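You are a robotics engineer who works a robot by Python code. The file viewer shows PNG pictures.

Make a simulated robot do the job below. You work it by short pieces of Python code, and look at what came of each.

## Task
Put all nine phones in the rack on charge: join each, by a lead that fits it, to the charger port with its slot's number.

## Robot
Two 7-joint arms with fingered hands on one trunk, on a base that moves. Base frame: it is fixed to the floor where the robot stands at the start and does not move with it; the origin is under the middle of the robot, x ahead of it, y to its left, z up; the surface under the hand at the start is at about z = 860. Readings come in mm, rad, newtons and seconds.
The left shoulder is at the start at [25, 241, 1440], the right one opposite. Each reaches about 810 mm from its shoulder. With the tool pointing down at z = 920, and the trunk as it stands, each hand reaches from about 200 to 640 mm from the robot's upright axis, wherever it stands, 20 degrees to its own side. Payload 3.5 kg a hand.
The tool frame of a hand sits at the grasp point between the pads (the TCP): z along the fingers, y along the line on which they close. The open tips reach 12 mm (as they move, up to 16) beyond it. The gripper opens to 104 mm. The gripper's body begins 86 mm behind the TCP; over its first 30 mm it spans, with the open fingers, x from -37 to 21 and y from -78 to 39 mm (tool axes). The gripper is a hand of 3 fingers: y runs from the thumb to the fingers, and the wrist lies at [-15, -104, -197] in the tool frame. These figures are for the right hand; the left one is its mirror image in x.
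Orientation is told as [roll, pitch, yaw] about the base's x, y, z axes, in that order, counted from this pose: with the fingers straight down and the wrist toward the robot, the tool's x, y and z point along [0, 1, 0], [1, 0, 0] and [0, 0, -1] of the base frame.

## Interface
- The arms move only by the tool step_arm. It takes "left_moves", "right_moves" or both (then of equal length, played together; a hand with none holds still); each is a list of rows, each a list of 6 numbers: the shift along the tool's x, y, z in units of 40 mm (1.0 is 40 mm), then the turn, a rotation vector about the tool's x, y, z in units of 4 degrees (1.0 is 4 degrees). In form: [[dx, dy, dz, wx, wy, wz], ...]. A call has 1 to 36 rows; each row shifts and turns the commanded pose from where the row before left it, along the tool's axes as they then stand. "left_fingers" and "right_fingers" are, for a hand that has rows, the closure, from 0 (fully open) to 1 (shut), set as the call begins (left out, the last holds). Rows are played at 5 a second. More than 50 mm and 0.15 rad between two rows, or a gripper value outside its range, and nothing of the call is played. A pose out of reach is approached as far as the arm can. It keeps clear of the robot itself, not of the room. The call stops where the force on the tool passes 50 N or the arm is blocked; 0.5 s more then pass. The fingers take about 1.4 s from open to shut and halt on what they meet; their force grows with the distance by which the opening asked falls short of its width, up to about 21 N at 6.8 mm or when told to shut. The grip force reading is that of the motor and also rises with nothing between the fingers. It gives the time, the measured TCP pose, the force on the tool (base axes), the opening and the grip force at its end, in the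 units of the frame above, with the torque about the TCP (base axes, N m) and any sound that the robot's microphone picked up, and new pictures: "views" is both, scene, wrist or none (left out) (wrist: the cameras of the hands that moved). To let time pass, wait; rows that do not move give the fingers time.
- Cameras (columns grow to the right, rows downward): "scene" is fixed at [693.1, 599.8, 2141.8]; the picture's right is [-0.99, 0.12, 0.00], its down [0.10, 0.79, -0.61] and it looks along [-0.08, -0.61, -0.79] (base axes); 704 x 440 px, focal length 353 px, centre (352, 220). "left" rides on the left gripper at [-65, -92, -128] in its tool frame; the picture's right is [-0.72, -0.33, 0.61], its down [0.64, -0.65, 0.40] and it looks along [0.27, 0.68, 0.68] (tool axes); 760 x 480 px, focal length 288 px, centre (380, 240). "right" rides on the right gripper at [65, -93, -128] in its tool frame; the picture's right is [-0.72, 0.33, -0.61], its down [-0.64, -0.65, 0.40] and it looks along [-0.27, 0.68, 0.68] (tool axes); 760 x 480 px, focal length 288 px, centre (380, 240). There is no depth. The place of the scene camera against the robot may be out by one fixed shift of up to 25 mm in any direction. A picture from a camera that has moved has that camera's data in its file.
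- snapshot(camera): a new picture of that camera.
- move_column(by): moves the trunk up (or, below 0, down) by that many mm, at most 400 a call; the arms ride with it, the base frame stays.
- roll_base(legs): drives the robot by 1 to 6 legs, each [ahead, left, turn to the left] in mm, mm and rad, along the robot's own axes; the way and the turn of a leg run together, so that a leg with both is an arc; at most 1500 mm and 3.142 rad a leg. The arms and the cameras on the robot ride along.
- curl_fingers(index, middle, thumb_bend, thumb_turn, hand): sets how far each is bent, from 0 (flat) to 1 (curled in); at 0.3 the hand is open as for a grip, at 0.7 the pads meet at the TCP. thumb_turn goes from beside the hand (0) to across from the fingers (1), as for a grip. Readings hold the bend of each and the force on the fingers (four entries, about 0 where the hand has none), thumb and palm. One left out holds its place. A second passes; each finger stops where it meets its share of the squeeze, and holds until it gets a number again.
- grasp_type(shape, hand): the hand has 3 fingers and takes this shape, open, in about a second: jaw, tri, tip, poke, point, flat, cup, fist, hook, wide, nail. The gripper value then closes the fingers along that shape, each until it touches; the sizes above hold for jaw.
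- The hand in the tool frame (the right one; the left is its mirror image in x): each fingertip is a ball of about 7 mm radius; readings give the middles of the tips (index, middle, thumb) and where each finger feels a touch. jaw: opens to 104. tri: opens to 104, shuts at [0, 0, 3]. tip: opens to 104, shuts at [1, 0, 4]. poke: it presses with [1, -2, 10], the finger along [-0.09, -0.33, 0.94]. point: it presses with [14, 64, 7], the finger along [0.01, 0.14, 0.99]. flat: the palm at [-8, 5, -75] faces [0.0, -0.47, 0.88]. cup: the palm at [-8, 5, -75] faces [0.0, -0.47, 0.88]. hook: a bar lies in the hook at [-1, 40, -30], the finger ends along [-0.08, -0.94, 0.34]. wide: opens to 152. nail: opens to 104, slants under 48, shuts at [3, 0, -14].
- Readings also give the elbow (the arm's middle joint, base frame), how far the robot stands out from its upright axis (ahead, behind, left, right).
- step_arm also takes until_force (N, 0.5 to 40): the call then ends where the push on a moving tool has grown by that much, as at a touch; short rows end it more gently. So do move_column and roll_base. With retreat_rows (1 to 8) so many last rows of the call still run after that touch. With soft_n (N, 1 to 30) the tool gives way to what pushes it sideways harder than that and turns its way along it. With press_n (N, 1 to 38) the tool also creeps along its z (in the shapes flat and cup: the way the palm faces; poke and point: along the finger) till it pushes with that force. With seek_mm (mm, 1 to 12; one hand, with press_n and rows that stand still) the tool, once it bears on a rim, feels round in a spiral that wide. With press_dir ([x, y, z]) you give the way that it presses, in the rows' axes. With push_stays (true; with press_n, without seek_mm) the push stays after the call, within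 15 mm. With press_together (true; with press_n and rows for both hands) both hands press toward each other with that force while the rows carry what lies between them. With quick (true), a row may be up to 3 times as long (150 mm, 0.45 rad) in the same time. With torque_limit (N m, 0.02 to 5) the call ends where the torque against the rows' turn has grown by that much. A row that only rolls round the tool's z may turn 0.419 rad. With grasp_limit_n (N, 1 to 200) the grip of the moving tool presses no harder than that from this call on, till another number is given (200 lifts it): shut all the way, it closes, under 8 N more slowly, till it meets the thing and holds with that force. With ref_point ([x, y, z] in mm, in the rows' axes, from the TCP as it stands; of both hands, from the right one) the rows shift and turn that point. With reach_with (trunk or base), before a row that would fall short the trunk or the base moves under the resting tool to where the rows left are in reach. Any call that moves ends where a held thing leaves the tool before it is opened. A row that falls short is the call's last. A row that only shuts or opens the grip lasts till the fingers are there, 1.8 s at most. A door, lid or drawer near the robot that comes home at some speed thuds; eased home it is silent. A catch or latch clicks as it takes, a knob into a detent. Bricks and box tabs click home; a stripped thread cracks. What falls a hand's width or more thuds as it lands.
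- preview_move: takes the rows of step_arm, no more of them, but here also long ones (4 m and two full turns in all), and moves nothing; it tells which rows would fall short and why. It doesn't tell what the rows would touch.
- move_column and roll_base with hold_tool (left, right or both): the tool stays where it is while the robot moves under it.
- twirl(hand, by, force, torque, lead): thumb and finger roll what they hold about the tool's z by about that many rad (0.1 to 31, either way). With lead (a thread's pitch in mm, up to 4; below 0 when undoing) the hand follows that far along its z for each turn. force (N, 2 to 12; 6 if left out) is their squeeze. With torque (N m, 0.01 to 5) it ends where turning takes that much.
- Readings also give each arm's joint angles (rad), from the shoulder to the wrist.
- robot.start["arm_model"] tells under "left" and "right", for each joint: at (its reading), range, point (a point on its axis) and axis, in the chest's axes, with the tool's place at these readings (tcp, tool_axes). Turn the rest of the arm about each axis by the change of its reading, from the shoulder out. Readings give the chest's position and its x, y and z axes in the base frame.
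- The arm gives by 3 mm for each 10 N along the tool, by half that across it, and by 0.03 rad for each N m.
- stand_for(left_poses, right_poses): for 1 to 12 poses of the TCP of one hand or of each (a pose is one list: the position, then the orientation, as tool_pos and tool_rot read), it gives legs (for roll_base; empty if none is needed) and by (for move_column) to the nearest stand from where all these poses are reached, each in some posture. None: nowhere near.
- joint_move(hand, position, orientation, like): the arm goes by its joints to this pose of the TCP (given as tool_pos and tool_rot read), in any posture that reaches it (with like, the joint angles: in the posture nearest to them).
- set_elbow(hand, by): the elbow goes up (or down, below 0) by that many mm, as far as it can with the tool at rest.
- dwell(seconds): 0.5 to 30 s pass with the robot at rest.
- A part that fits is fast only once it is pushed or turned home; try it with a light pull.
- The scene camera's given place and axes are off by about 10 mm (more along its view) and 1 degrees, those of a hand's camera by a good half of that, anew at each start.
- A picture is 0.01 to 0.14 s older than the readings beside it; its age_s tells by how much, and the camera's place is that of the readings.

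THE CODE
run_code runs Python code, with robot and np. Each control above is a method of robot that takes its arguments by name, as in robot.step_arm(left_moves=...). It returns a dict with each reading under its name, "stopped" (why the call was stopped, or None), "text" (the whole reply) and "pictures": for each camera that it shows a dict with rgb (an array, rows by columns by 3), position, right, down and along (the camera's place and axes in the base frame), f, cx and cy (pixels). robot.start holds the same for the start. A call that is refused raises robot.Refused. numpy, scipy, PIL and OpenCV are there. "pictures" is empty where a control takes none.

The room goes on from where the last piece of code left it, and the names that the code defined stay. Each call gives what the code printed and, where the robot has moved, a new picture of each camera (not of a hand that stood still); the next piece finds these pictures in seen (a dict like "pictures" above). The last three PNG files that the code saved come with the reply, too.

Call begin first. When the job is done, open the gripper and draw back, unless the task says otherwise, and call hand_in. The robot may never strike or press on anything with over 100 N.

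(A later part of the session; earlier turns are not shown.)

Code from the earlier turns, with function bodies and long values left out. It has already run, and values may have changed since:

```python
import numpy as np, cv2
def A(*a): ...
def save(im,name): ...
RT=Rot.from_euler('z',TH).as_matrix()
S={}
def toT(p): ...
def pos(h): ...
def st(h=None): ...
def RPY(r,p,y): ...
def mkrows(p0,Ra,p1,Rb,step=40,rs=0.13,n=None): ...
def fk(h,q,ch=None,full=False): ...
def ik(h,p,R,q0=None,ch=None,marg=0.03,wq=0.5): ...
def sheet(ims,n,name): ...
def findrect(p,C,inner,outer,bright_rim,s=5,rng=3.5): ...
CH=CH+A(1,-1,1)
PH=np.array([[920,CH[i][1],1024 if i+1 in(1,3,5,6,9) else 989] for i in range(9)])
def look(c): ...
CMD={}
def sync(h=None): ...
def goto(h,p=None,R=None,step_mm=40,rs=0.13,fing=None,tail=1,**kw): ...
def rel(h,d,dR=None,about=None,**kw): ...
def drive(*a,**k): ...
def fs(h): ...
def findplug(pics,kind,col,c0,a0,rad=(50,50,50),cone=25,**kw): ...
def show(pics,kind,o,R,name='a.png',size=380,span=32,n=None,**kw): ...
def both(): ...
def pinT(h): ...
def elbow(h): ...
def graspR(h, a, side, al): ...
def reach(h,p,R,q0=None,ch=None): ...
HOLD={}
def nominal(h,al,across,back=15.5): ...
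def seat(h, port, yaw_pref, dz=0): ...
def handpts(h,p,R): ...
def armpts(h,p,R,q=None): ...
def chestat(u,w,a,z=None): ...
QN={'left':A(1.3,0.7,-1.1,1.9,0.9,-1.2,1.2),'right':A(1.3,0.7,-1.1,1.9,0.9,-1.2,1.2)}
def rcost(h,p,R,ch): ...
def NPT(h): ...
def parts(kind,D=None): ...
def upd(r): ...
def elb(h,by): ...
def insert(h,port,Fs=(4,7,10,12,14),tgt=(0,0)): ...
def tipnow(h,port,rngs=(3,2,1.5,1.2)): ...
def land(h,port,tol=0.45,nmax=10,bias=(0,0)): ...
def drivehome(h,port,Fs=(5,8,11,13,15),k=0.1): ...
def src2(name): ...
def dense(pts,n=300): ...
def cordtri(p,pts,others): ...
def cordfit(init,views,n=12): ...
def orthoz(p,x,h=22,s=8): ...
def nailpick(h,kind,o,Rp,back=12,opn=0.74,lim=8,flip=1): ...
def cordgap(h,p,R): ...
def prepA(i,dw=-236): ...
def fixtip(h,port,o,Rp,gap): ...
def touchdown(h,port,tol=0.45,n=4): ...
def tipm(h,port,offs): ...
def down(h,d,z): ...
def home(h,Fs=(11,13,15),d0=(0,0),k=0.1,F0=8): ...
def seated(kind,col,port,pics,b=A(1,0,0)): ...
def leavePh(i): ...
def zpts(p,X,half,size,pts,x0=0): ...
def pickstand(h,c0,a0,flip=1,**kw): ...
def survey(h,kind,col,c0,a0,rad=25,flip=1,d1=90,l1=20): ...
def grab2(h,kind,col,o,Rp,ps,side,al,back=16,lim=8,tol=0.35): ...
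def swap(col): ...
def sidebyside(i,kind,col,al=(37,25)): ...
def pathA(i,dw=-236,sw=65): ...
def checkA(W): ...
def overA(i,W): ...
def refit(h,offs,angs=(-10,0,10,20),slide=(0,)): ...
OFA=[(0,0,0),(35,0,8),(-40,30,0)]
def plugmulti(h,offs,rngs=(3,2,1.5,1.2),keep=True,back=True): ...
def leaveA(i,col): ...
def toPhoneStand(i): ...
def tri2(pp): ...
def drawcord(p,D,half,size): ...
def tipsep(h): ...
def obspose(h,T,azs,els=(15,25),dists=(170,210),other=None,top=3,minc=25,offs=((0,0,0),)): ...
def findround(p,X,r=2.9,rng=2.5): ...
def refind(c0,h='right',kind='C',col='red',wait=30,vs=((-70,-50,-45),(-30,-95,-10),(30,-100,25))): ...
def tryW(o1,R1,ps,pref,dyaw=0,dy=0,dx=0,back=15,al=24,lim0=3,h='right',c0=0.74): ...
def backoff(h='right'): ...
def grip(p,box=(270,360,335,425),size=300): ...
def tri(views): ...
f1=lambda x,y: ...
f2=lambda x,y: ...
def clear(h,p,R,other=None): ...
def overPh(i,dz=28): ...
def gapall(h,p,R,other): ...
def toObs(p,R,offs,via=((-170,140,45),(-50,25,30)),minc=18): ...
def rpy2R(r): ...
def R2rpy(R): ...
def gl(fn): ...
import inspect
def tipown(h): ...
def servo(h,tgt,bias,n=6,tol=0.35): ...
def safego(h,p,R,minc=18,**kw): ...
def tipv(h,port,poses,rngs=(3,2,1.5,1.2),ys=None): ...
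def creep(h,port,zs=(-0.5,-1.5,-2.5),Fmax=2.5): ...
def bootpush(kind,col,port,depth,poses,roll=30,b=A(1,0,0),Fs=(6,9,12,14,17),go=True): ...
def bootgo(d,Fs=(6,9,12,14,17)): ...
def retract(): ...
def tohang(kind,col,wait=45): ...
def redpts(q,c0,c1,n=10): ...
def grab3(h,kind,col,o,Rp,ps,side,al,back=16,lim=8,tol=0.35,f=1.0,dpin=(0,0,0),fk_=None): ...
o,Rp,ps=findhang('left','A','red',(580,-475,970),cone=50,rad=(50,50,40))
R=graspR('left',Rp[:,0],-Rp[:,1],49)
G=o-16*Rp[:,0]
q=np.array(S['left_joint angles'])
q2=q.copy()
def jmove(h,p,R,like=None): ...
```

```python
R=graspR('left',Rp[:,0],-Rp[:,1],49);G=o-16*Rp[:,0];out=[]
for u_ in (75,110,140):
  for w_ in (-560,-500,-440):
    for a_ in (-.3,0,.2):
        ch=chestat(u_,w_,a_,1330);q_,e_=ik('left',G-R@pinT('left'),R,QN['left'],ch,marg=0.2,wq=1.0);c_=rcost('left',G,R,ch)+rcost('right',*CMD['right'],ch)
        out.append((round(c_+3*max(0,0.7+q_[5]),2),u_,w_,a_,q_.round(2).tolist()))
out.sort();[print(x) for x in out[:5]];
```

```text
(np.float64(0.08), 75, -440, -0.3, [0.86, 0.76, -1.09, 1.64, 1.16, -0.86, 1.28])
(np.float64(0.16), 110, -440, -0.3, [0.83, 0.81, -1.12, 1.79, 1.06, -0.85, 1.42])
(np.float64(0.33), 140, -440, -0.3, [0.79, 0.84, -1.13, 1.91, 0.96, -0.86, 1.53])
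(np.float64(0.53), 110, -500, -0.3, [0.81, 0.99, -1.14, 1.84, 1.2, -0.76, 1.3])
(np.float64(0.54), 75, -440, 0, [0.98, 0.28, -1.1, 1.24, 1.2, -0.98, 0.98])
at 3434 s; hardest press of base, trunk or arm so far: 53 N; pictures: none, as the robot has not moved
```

```python
drive(85,-450,-0.22,hold_tool='right');goto('left',(600,-330,1010),RPY(-30,10,-5),step_mm=25);upd(robot.dwell(seconds=20));ps=[look('left')]
goto('left',(640,-390,975),RPY(-30,10,-35),step_mm=20,tail=5);ps.append(look('left'));st()
o,Rp,info=findplug(ps,'A','red',o,Rp[:,0],rad=(20,20,15),cone=20,shift=1.0);print(o,Rp.T,info)
sd=-Rp[:,1] if Rp[1,1]>0 else Rp[:,1]
ok=grab3('left','A','red',o,Rp,ps,sd,48,lim=11,tol=0.6,f=1.0);print(ok,tipsep('left'));fs('right')
```

```text
left p [ 639.74 -392.21  976.7 ] rpy [-30.1  10.2 -35.1] F [0.5 0.3 0.1] w 31.3 gf 0.0 q [ 1.02  0.71 -1.14  1.29  1.58 -0.93  0.16]
right p [ 597.83 -518.42 1276.3 ] rpy [  0. -10.   0.] F [ 0.2  0.2 -0.1] w 6.5 gf 7.2 q [ 1.96  0.21 -1.55  1.64  1.12 -1.37  1.29]
base [  87.52 -447.47   -0.21] chest [ 106.77 -452.19 1328.3 ] t 3461.6 stopped None
[ 578.94 -474.58  965.11] [[-0.4   0.16 -0.9 ]
 [-0.17 -0.98 -0.1 ]
 [-0.9   0.12  0.42]] {'n': 221, 'med': 0.1, 'good': 218, 'sh': [[0.1, -0.1], [0.4, -0.0]], 'alt': [218, 218, 110, 84], 'coarse': 0.98}
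views {'n': 417, 'med': 0.09, 'good': 412, 'sh': [[0.2, -0.2], [0.4, -0.2], [0.2, 0.4], [-0.3, -0.0]]}
off [-6.53  0.83  7.68] moved [-0.   0.2 -0.2] {'n': 70, 'med': 0.07, 'good': 69}
off [-0.17 -0.34  0.31] moved [-0.1  0.1 -0.3] {'n': 45, 'med': 0.08, 'good': 45}
left w 0.9 gf 3.1 ff [3.9, 0.0, 0.0, 0.0, 4.1, 0.0] tips [[-1.0, 8.5, 5.3], [8.4, -3.5, -52.2], [-0.4, -10.6, 3.1]] touch ['left_touch: [[-0.8, 3.4, 4.2], -, [-1.7, -3.6, 3.9]]'] F [-0.5  0.7 -0.4]
left w 0.3 gf 10.9 ff [11.6, 0.1, 0.1, 0.1, 11.6, 0.0] tips [[-2.5, 8.7, 4.9], [8.2, -2.4, -58.5], [-0.1, -8.5, 3.2]] touch ['left_touch: [[-1.1, 4.1, 4.2], -, [-0.9, -4.7, 3.4]]'] F [-0.2 -0.2  0. ]
True 17.44964183013508
right w 6.5 gf 7.6 ff [7.4, 0.0, 0.0, 0.0, 7.4, 0.0] tips [[0.8, 8.0, 4.6], [-9.1, -3.0, -58.2], [1.7, -14.4, 2.8]] touch ['right_touch: [[0.5, 4.1, 4.5], -, [0.9, -8.4, 2.6]]'] F [ 0.2  0.2 -0.1]
at 3471 s; hardest press of base, trunk or arm so far: 53 N; pictures: scene, left, a.png
```

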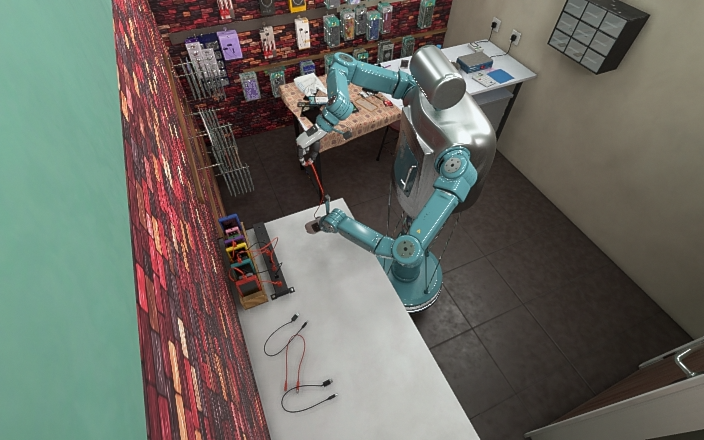

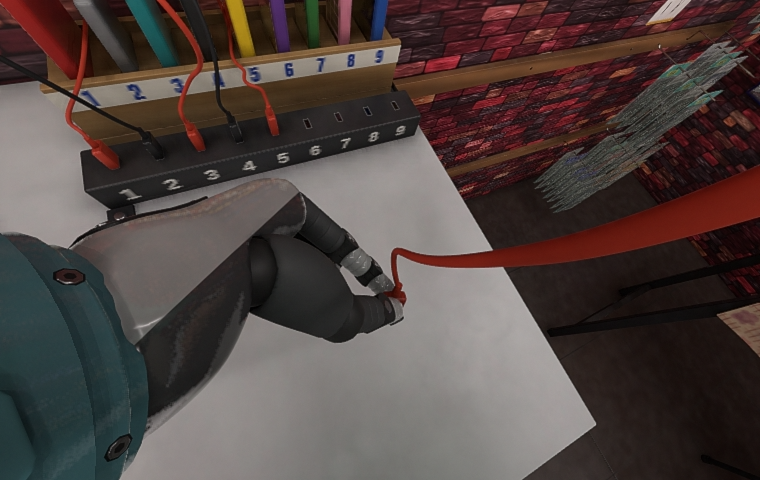

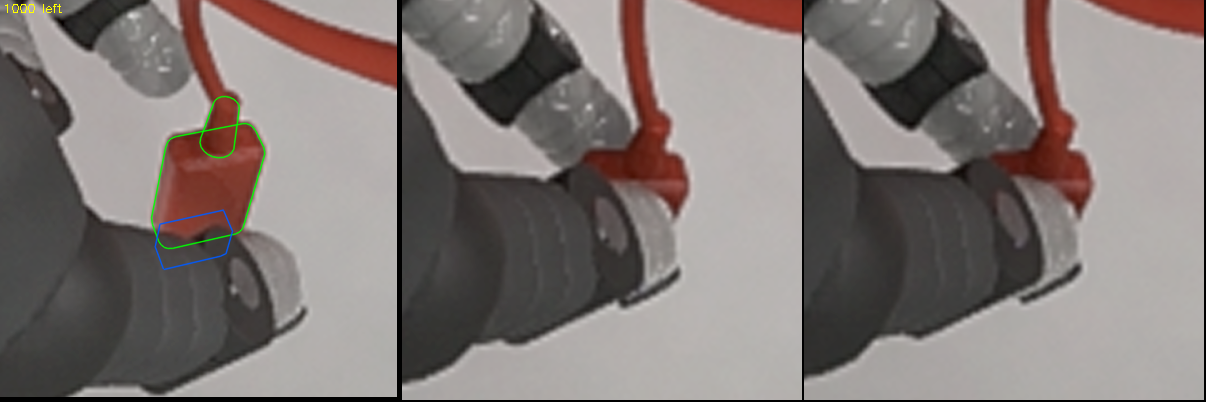

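```python
i=5;M=sidebyside(i,'C','red',al=(48,23));st()
```

```text
[ 373. -121. 1088.] [ 428. -975. 1222.]
left o [13.35  0.85 18.32] al 55.6 tilt_y 2.2 b [-0.56 -0.05  0.82] pinch in plug [-19.59  -3.89   1.8 ] {'n': 274, 'med': 0.21, 'good': 235, 'sh': [[-0.2, 0.0], [-0.4, -0.3], [-0.3, 0.1], [0.6, 0.3]]}
right o [-5.43 -2.23 19.45] al 25.9 tilt_y -1.8 b [0.   1.   0.04] pinch in plug [-16.5    0.19   1.42] {'n': 270, 'med': 0.14, 'good': 245, 'sh': [[0.1, -0.2], [0.1, 0.0], [0.1, 0.4], [0.1, 0.4]]}
left w 0.3 gf 11.4 ff [12.2, 0.1, 0.1, 0.0, 12.2, 0.1] tips [[-0.9, 7.5, 4.0], [7.6, -1.8, -58.8], [-0.5, -9.1, 2.5]] touch ['left_touch: [[-0.7, 3.6, 4.0], -, [0.3, -3.8, 4.1]]'] F [ 1.1 -0.5  0.2]
right w 7.1 gf 7.6 ff [7.3, 0.0, 0.0, 0.0, 7.2, 0.0] tips [[0.8, 8.0, 4.6], [-9.1, -3.0, -58.2], [1.1, -13.9, 2.7]] touch ['right_touch: [[0.9, 2.8, 3.2], -, [0.9, -7.9, 3.0]]'] F [ 0.5  1.2 -0.5]
left p [ 660.22 -488.81 1054.1 ] rpy [-39.9  -0.3   0.1] F [ 1.1 -0.5  0.2] w 0.3 gf 11.4 q [ 1.16  0.75 -0.98  1.95  0.97 -1.03  1.32]
right p [ 660.14 -628.36  984.5 ] rpy [25.3 -0.2  0.1] F [ 0.5  1.2 -0.5] w 7.1 gf 7.6 q [ 1.54  0.69 -1.59  1.89  0.85 -0.94  1.56]
base [ 116.57 -563.47   -0.  ] chest [ 162.79 -564.04 1221.1 ] t 3491.0 stopped None
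at 3491 s; hardest press of base, trunk or arm so far: 53 N; pictures: scene, right, left, a.png
```

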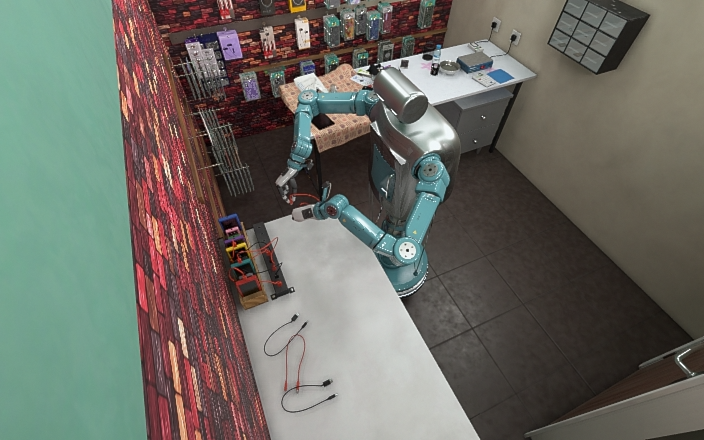

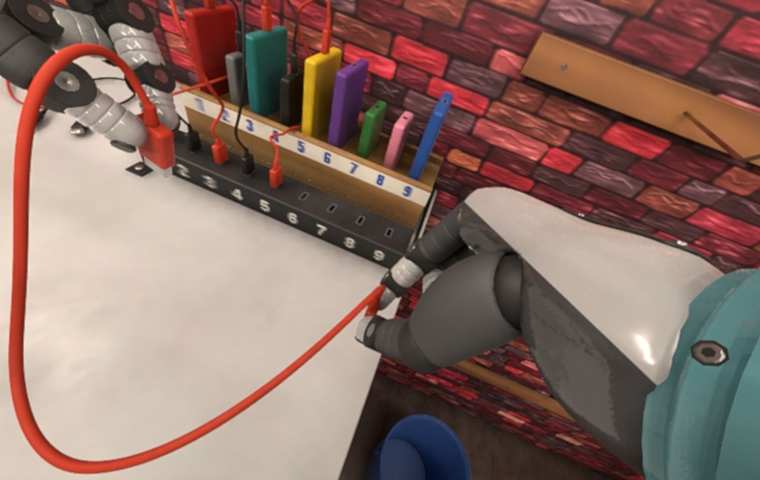

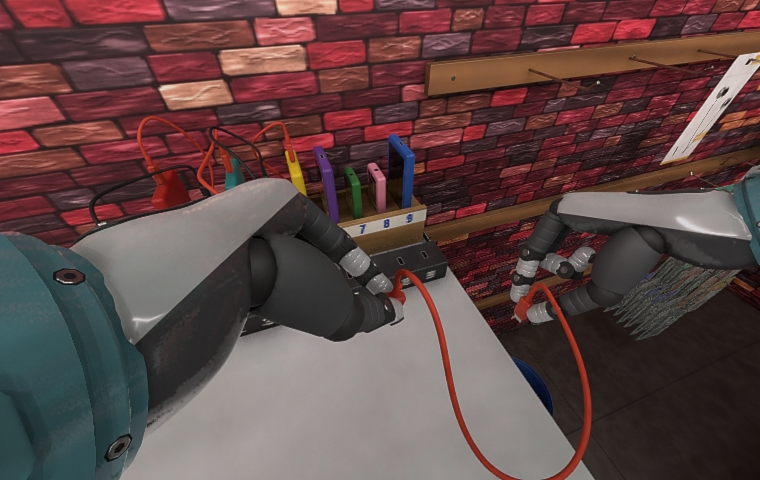

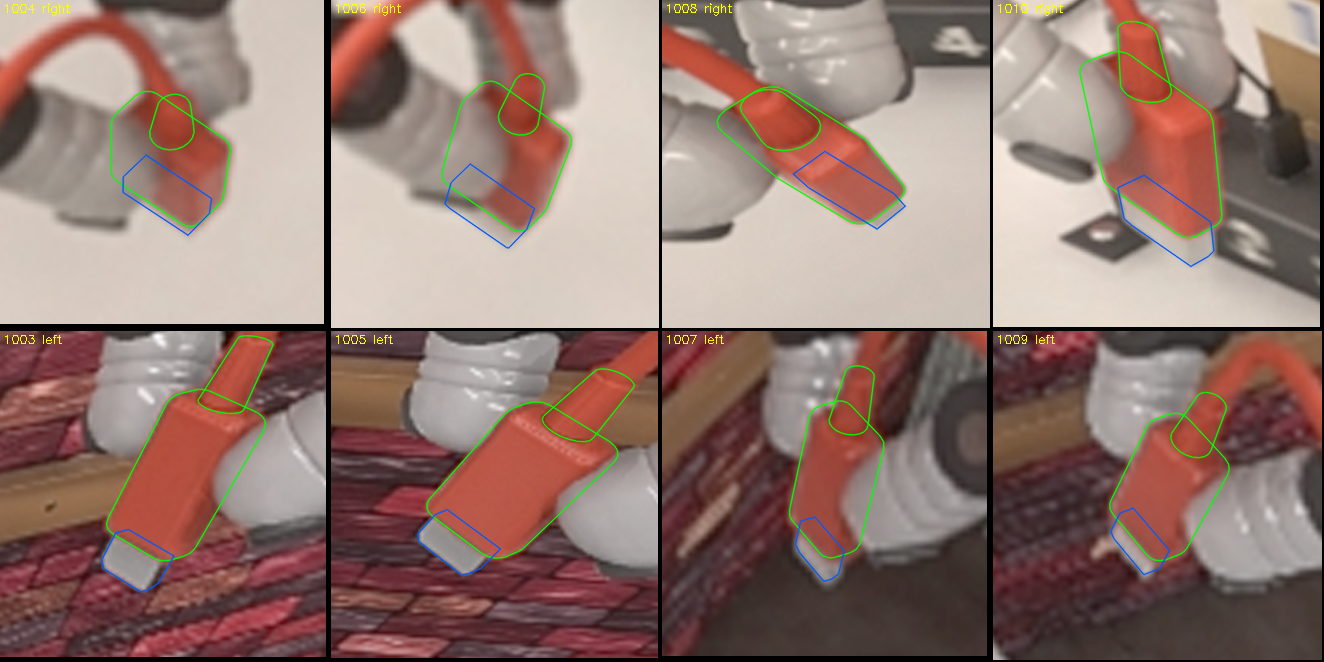

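```python
drive(141,CH[i][1]-215,-0.05,hold_tool='both');print(elbow('left'),elbow('right'))
if elbow('left')[2]<1150:elb('left',float(1170-elbow('left')[2]))
W=pathA(i);checkA(W);p_,R_=seat('left',CH[i],90,0);print(np.degrees(R2rpy(R_)).round(),reach('left',p_,R_),cordgap('left',p_,R_));X,r_=handpts('left',p_,R_);print((X[:,2]-r_).round())
```

```text
[ 325.29 -195.41 1166.7 ] [ 488.67 -997.38 1170.5 ]
L 0.0 0.32 [ 393. -260. 1089.] {2: 190, 3: 107, 1: 249, 4: 134, 5: 156} R 0.0 0.45 [  439. -1124.  1174.] clear 136 dist 202
L 0.0 0.25 [ 443. -353. 1053.] {2: 186, 3: 101, 1: 236, 4: 111, 5: 119} R 0.0 0.56 [  417. -1132.  1118.] clear 136 dist 226
L 0.0 0.16 [ 463. -448. 1039.] {2: 181, 3: 106, 1: 216, 4: 94, 5: 82} R 0.0 0.76 [  415. -1110.  1082.] clear 81 dist 234
L 0.0 0.27 [ 453. -402. 1039.] {2: 115, 3: 42, 1: 149, 4: 30, 5: 20} R 0.0 0.82 [  436. -1063.  1074.] clear 85 dist 245
[-56.   2.  93.] {'e': 0.0, 'mg': 0.41, 'j': 6, 'q': array([ 0.79,  0.22, -0.74,  1.37, -0.48, -1.58,  2.59]), 'el': array([ 422., -436.,  996.]), 'wr': array([ 644., -606., 1022.])} {2: 110, 3: 60, 1: 146, 4: 39, 5: 12}
[ 906.  907.  924.  914.  920.  930.  933.  940.  944.  956.  969. 1031. 1022.]
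at 3495 s; hardest press of base, trunk or arm so far: 53 N; pictures: scene
```

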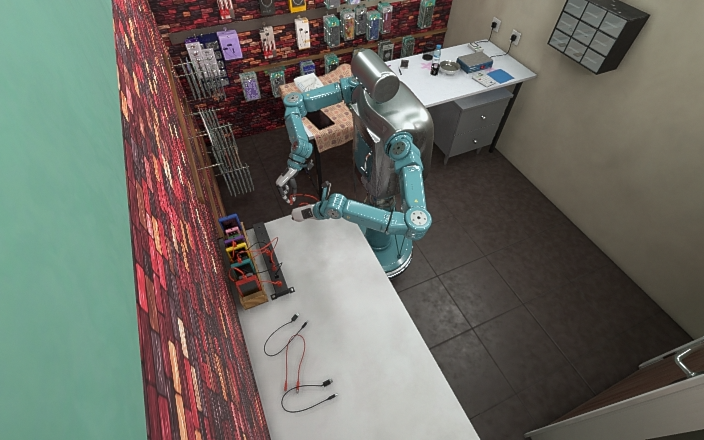

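```python
o,Rp=overA(i,W)
rel('left',(0,0,-15),step_mm=4,until_force=2.5,tail=2)
o,Rp,ps=refit('left',OFA,angs=(-8,0,8));print(o-CH[i],elbow('left'))
fixtip('left',CH[i],o,Rp,4.0)
e,o,Rp,ps=tipm('left',CH[i],OFA);show(ps,'A',o,Rp,size=380,span=36,pts=[CH[i]]);print(elbow('left'))
```

```text
elbow left [ 459. -335. 1090.] [ 1.15  0.6  -1.18  1.94  0.23 -1.74  2.41]
elbow left [ 477. -380. 1087.] [ 1.19  0.45 -1.32  1.48  0.07 -1.76  2.93]
[-1.3   0.21 44.65] {'n': 74, 'med': 0.18, 'good': 51, 'dpin': [-0.5, 0.4, 0.1], 'da': [2.0, -2.3, 0.8], 'nloc': (152, 411)} [ 477. -380. 1087.] [  436. -1067.  1071.]
left w 0.2 gf 10.5 ff [11.4, 0.0, 0.0, 0.0, 11.3, 0.0] tips [[-1.1, 9.1, 5.3], [8.1, -2.6, -58.9], [-0.5, -8.7, 3.0]] touch ['left_touch: [[-1.0, 4.9, 4.3], -, [-1.4, -3.5, 3.6]]'] F [-0.2 -0.2 -0.5]
right w 7.4 gf 7.8 ff [7.7, 0.1, 0.1, 0.1, 7.7, 0.1] tips [[1.3, 8.4, 4.1], [-9.1, -3.0, -58.2], [0.6, -12.7, 2.6]] touch ['right_touch: [[0.6, 4.0, 3.9], -, [1.1, -8.7, 3.0]]'] F [-0.7  0.4 -0.6]
left al 55.2 tilt_y 0.0 pinch in plug [-19.2   -4.57   0.33] {'n': 180, 'med': 0.24, 'good': 133} [(133, -8), (133, 0), (133, 8)]
[ 0.38 -0.44 30.43] [ 467.86 -388.99 1065.9 ]
  vt scatter [[0.1, -0.0, -0.1], [0.0, 0.0, 0.0], [-0.1, -0.0, 0.1]] own nloc 60 vt-pos [ 0.9 -0.9  0.3]
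tip [-2.59 -0.46  1.78] axis [-0.04 -0.01] b [ 1.   -0.03] good 154 / 177 dpin [0.7, -0.4, 0.0] F [ 1.1 -0.1  0.6]
[ 455.59 -411.23 1034.1 ]
at 3521 s; hardest press of base, trunk or arm so far: 53 N; pictures: scene, right, left, a.png
```

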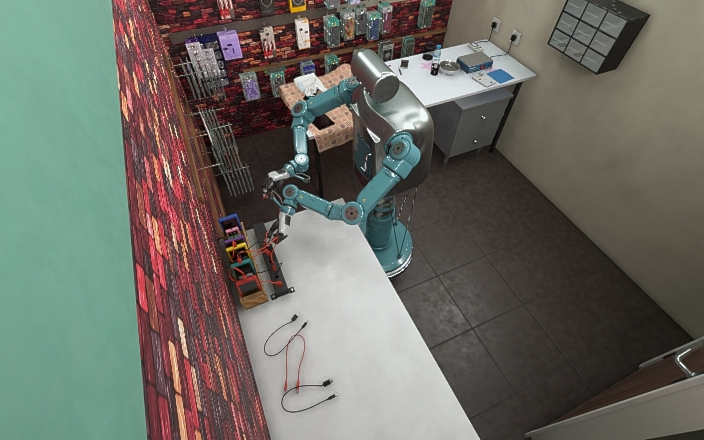

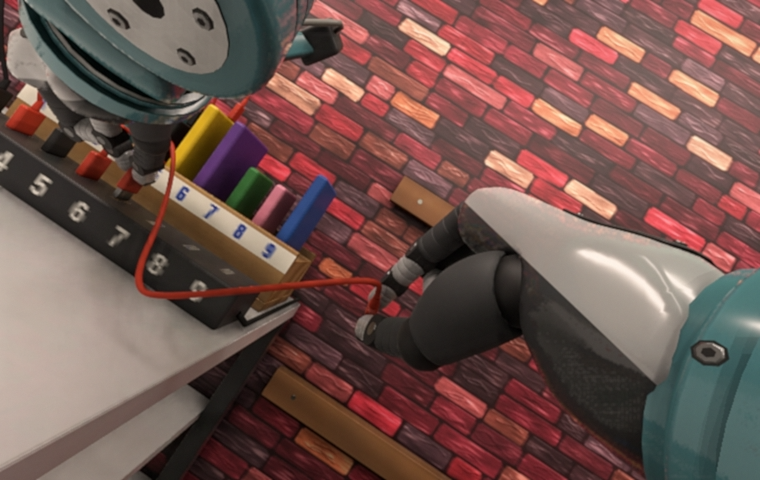

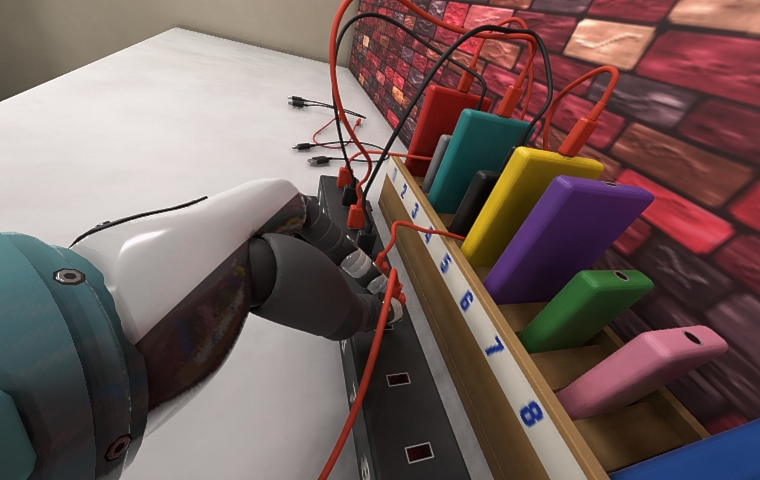

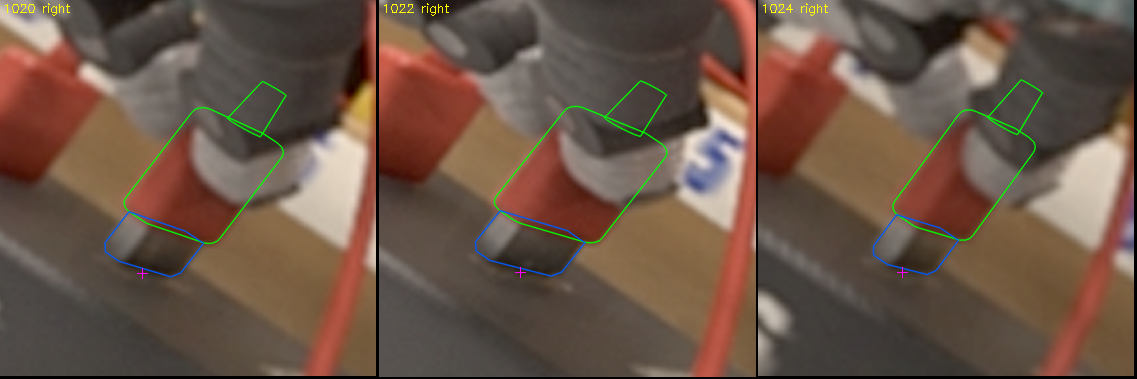

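```python
fixtip('left',CH[i],o,Rp,2.5)
e,o,Rp,ps=tipm('left',CH[i],OFA[:2])
down('left',-e*0.8,e[2]);ok=home('left',Fs=(5,7),F0=2.5)
e,o,Rp,ps=tipm('left',CH[i],OFA[:2]);show(ps,'A',o,Rp,size=380,span=36,pts=[CH[i]]);print(elbow('left'))
```

```text
vt scatter [[-0.1, -0.0, 0.0], [0.1, 0.0, -0.0]] own nloc 76 vt-pos [ 0.9 -0.5 -0.5]
tip [0.16 0.49 2.96] axis [-0.01 -0.01] b [1. 0.] good 122 / 146 dpin [-0.1, 0.1, -0.0] F [-0.2  0.4 -0.1]
push 5 F [-0.9 -0.   3.8] pos [ 807.7 -498.   925.1] None
push 7 F [-1.1  0.   6.8] pos [ 808.2 -496.1  924.9] None
  vt scatter [[-0.1, -0.1, 0.1], [0.1, 0.1, -0.1]] own nloc 59 vt-pos [ 0.1 -1.8 -1.2]
tip [-0.1 -0.3 -2.8] axis [0.01 0.  ] b [1.   0.02] good 93 / 102 dpin [-0.6, 0.2, -0.3] F [-1.3  0.4  6.4]
[ 439.02 -438.88 1010.5 ]
at 3535 s; hardest press of base, trunk or arm so far: 53 N; pictures: scene, left, a.png
```

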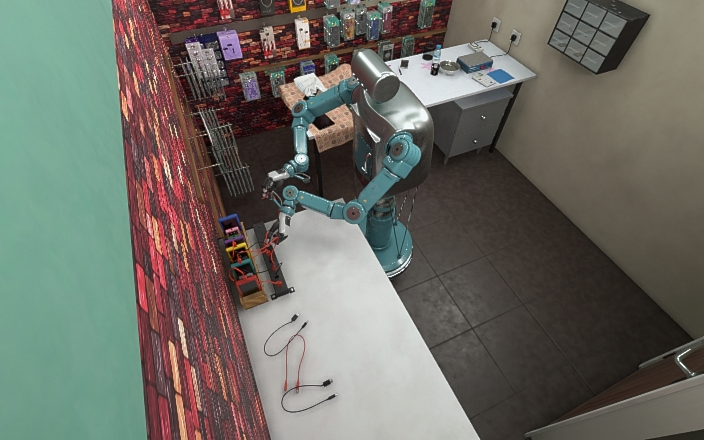

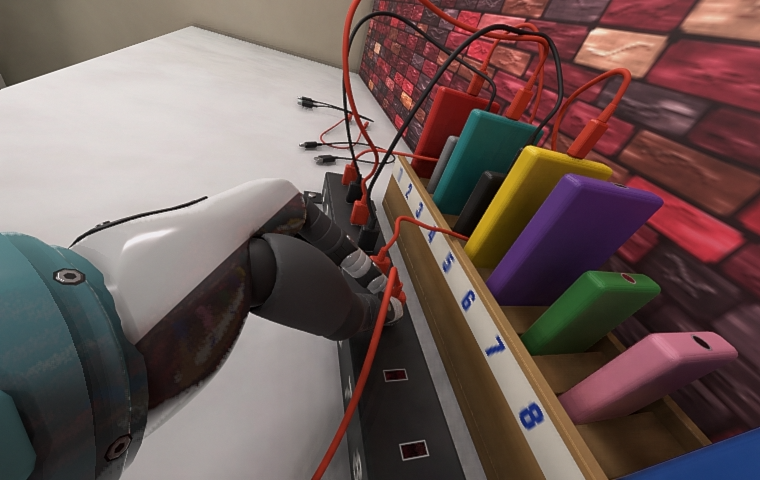

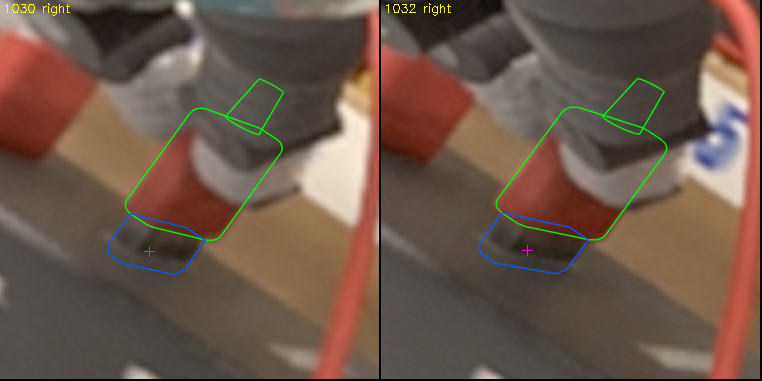

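```python
ok=home('left',Fs=(10,12,14,16),F0=8,d0=(0.4,0),k=0.03);print(ok,elbow('left'));fs('left')
e,o,Rp,ps=tipm('left',CH[i],OFA[:2]);show(ps,'A',o,Rp,size=380,span=36,pts=[CH[i]])
```

```text
push 10 F [-3.   0.3  9.2] pos [ 808.3 -497.9  922.2] None
push 12 F [-2.3  0.6  8.7] pos [ 807.3 -497.4  918.3] None
SOUND ['heard: snap']
push 14 F [-1.4  1.5 13.9] pos [ 806.6 -498.5  917.4] None
True [ 438.11 -444.45 1006.  ]
left w 0.2 gf 10.6 ff [14.7, 0.0, 0.0, 0.0, 12.9, 0.0] tips [[-0.5, 8.1, 4.7], [8.1, -2.6, -58.9], [0.2, -8.2, 3.7]] touch ['left_touch: [[0.0, 4.4, 3.6], -, [-1.0, -3.8, 4.0]]'] F [-1.2  1.8  9.5]
  vt scatter [[-0.1, -0.0, -0.1], [0.1, 0.0, 0.1]] own nloc 53 vt-pos [ 1.5  0.6 -0.7]
tip [ 0.43  0.43 -8.55] axis [0.02 0.03] b [1.   0.01] good 60 / 63 dpin [-0.6, 0.2, 0.3] F [0.5 0.5 8.8]
at 3543 s; hardest press of base, trunk or arm so far: 53 N; pictures: scene, left, a.png
```

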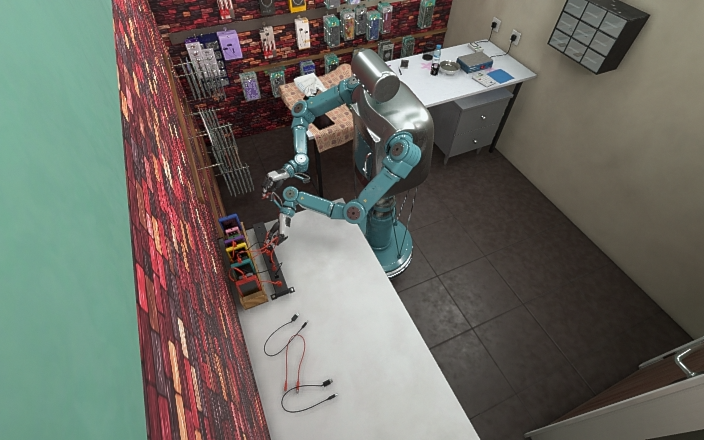

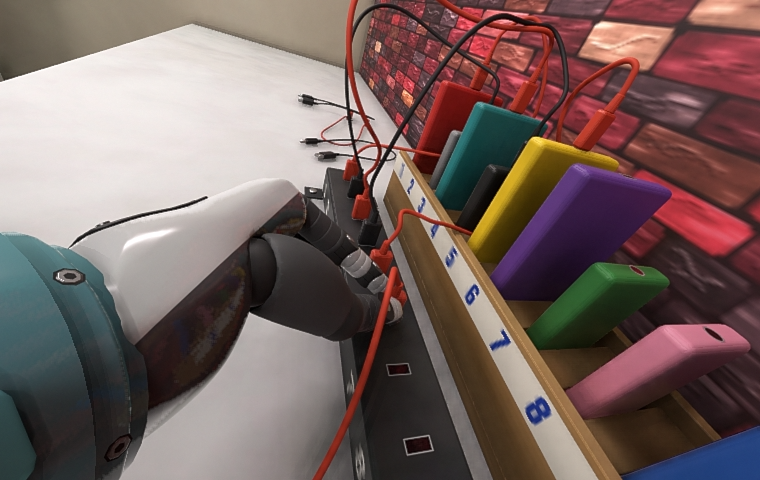

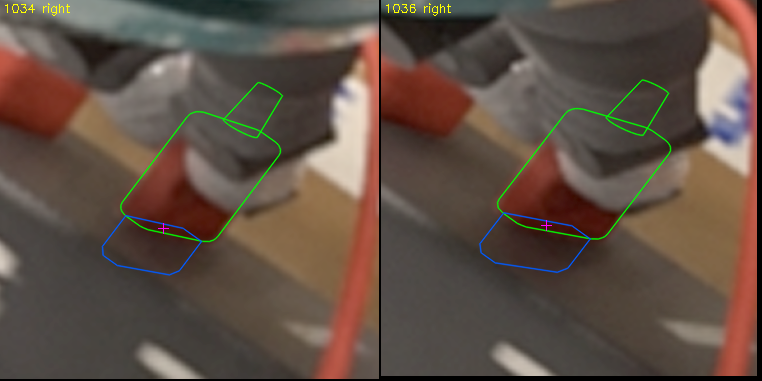

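```python
leaveA(i,'red');print(elbow('left'));fs('right')
```

```text
pull [-0.1 -0.6 -3.5]
seated [-0.13 -0.47  0.18] [-0.02  0.01] {'n': 159, 'med': 0.14, 'good': 153}
[ 384.96 -434.14  964.5 ]
right w 7.4 gf 7.9 ff [8.0, 0.1, 0.0, 0.0, 8.1, 0.0] tips [[1.3, 8.4, 4.1], [-9.1, -3.0, -58.2], [-0.4, -12.9, 3.2]] touch ['right_touch: [[1.4, 4.1, 3.7], -, [0.0, -8.2, 2.5]]'] F [-0.7  0.3  0.1]
at 3555 s; hardest press of base, trunk or arm so far: 53 N; pictures: scene, left, a.png
```

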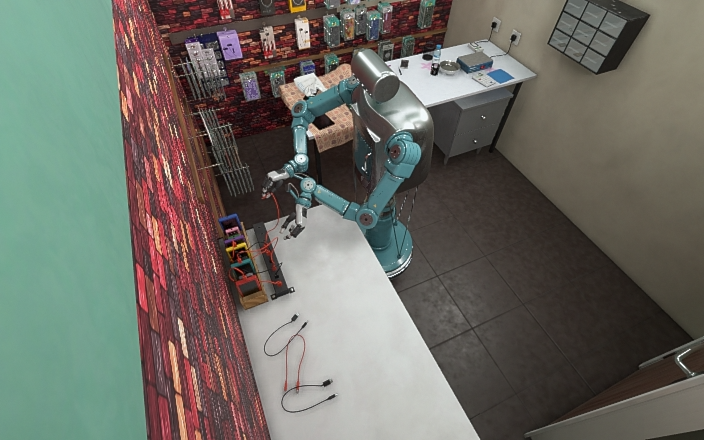

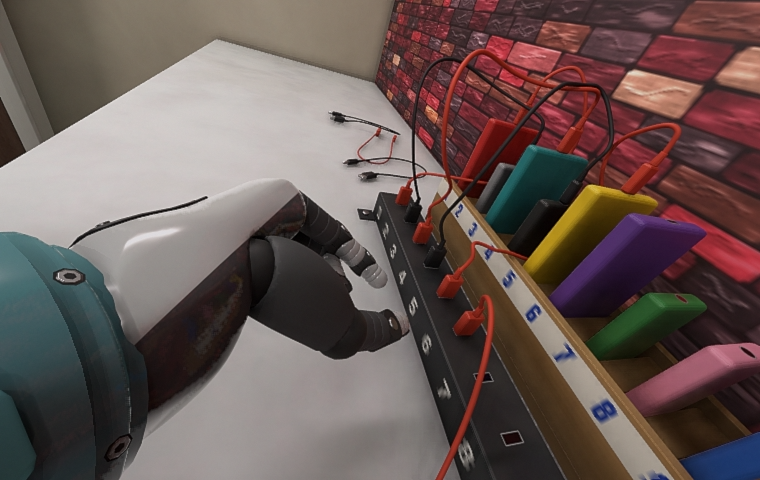

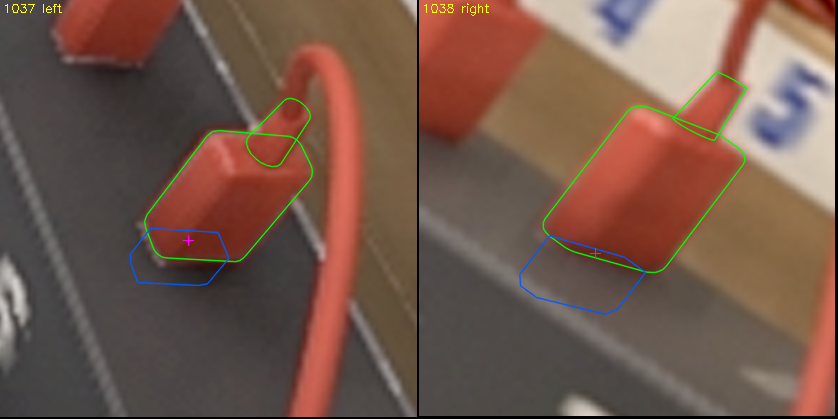

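```python
elb('left',120.);sync()
toPhoneStand(i);fs('right');a,b=both();save(b['rgb'],'a.png')
```

```text
elbow left [ 446. -376. 1042.] [ 0.99  0.46 -1.26  1.69 -0.14 -2.01  2.96]
left p [ 515.74  -31.58 1061.5 ] rpy [-25.   -9.9  15.4] F [-0.5 -0.8  0.3] w 20.7 gf 0.0 q [ 0.92  1.78 -0.7   2.18  1.63 -0.62  0.68]
right p [ 744.43 -647.62 1041.8 ] rpy [23.9  0.   0.2] F [-0.   0.3  0.9] w 5.9 gf 7.5 q [ 1.59  1.26 -1.26  1.93  1.29 -1.06  1.08]
base [ 140.36 -470.51    0.22] chest [ 197.24 -458.57 1173.4 ] t 3574.2 stopped None
{'e': 0.0, 'mg': 0.81, 'j': 3, 'q': array([ 1.69,  0.44, -1.28,  0.85,  1.27, -0.96,  0.78]), 'el': array([ 569., -729., 1167.]), 'wr': array([ 812., -598., 1210.])} [26. -2. -1.] {2: 143, 3: 106, 1: 165, 4: 68, 5: 35}
right w 5.9 gf 7.5 ff [7.4, 0.1, 0.0, 0.1, 7.5, 0.0] tips [[1.3, 9.5, 4.2], [-9.1, -3.0, -58.2], [-0.9, -13.4, 2.3]] touch ['right_touch: [[0.2, 4.0, 4.2], -, [-0.3, -7.6, 2.5]]'] F [-0.   0.3  0.9]
at 3574 s; hardest press of base, trunk or arm so far: 53 N; pictures: scene, right, left, a.png
```

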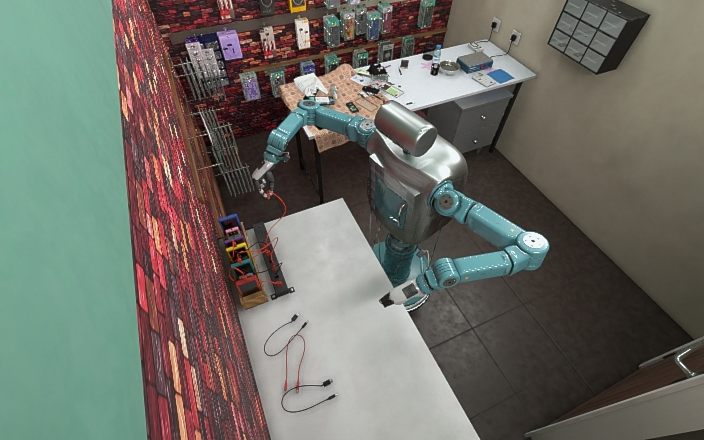

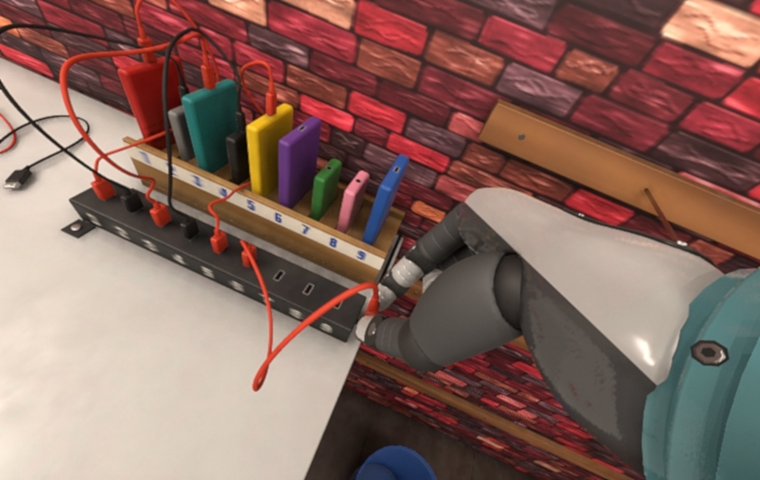

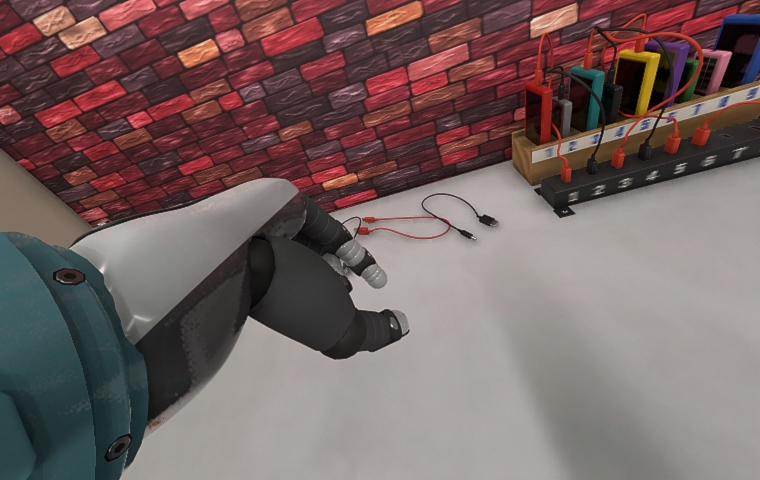

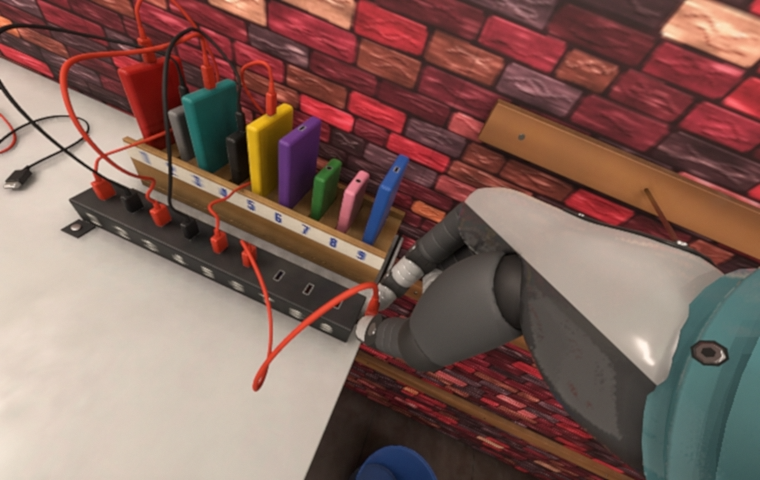

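```python
p,R=seat('right',PH[i],0,0);I=[]
for d in ((-110,-70,60),(-40,-10,110),(0,5,100),(0,2,55),(0,0,28)):
    r=safego('right',p+A(*d),R,minc=12,step_mm=8,tail=2,until_force=1.8)
    if r['stopped']:break
    I.append(cv2.resize(look('right')['rgb'],(570,360)))
fs('right');sheet(I[1:],2,'a.png')
pS,RS=seat('right',PH[i],0,0)
OBa=obspose('left',PH[i]+A(0,0,8),(165,175,185),els=(14,20,26),dists=(220,260),other=armpts('right',pS,RS),top=4)
OBb=obspose('left',PH[i]+A(0,0,8),(125,135,145,152),els=(12,18,25,32),dists=(220,260,300),other=armpts('right',pS,RS),top=4)
```

```text
right w 5.4 gf 7.9 ff [7.5, 0.1, 0.0, 0.0, 7.6, 0.0] tips [[1.3, 7.4, 4.1], [-9.1, -3.0, -58.2], [-0.2, -12.8, 2.6]] touch ['right_touch: [[1.2, 3.9, 3.4], -, [0.4, -8.6, 2.8]]'] F [ 0.2 -0.1  0.6]
obs az,el,D (165, 26, 260) clear 35 los 41 [ 859. -350. 1131.] [ 20. -41. -11.] 0.46 [ 461. -166. 1144.]
obs az,el,D (185, 26, 260) clear 29 los 45 [ 835. -406. 1127.] [  2. -48.  13.] 0.29 [ 466. -218. 1136.]
obs az,el,D (165, 26, 260) clear 37 los 41 [ 868. -372. 1136.] [ 37. -31. -29.] 0.38 [ 466. -190. 1171.]
obs az,el,D (175, 26, 260) clear 31 los 43 [ 837. -366. 1136.] [ 24. -41.  -4.] 0.36 [ 466. -195. 1159.]
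obs az,el,D (145, 25, 220) clear 26 los 29 [ 942. -366. 1125.] [ 28. -42. -39.] 0.24 [ 467. -232. 1166.]
obs az,el,D (152, 25, 220) clear 27 los 37 [ 926. -368. 1130.] [ 31. -42. -35.] 0.32 [ 466. -205. 1152.]
obs az,el,D (152, 25, 220) clear 25 los 37 [ 928. -421. 1140.] [ 32. -46. -52.] 0.16 [ 465. -249. 1152.]
obs az,el,D (152, 32, 260) clear 50 los 36 [ 903. -347. 1143.] [ 22. -35. -26.] 0.4 [ 465. -184. 1172.]
at 3591 s; hardest press of base, trunk or arm so far: 53 N; pictures: scene, right, a.png
```

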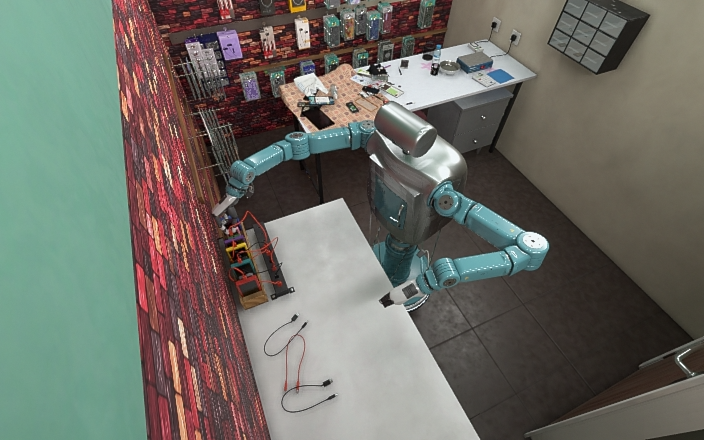

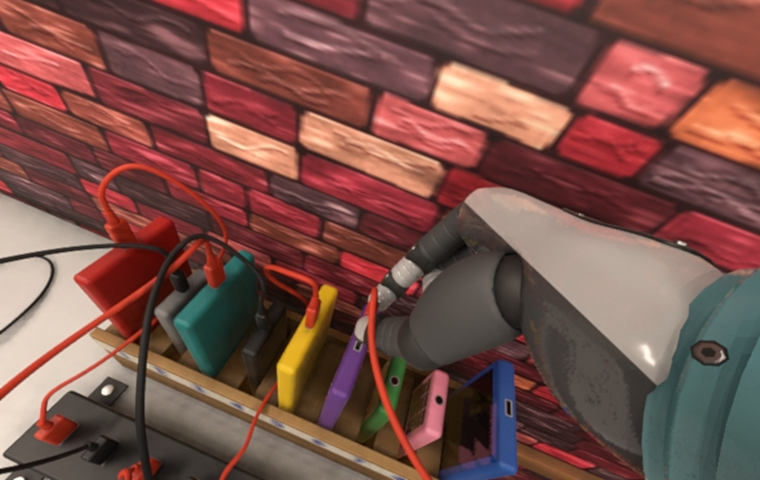

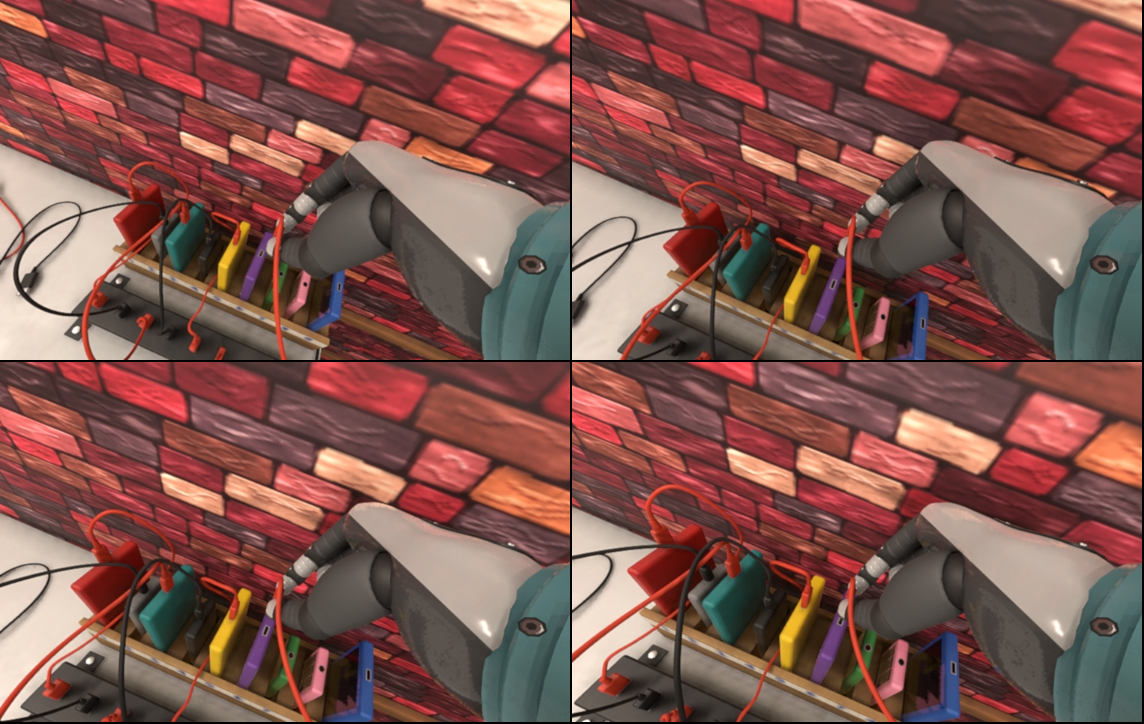

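```python
PO=[OBa[3],OBb[0]]
toObs(*PO[0],[(0,0,0)])
o,Rp,ps=refit('right',[(0,0,0)],angs=(-8,0,8))
e,o,Rp,ps=tipv('right',PH[i],PO);show(ps,'C',o,Rp,size=520,span=45,pts=[PH[i]])
for q in ps:print(findrect(q,PH[i],(9,3.3),(11,5.3),True,rng=3)[0]-PH[i])
st()
```

```text
gaps [181, 72, 31] [31] [0.0]
right al 32.3 tilt_y 1.6 pinch in plug [-17.32  -0.38   2.15] {'n': 52, 'med': 0.13, 'good': 50} [(50, 0), (50, 8), (29, -8)]
tip [ 0.76 -1.56 20.72] axis [ 0.02 -0.11] b [1.   0.02] good 117 / 124 dpin [-0.1  0.6  0.3] al 32.2 nloc [372, 280] F [-0.5  0.5  0.2]
[0.  0.1 0. ]
[0.  0.1 0. ]
left p [ 942.09 -367.51 1124.  ] rpy [ 27.7 -42.3 -38.8] F [-0.5 -0.9  0.6] w 20.7 gf 0.0 q [ 1.78 -0.14 -1.62  0.46  1.07 -0.16  0.23]
right p [ 923.23 -499.34 1070.8 ] rpy [26.  -1.4 -1.1] F [-0.5  0.5  0.2] w 5.4 gf 7.6 q [ 1.74  0.42 -1.24  0.81  1.28 -1.02  0.76]
base [ 140.36 -470.51    0.22] chest [ 196.99 -458.71 1170.  ] t 3607.1 stopped None
at 3607 s; hardest press of base, trunk or arm so far: 53 N; pictures: scene, left, a.png
```

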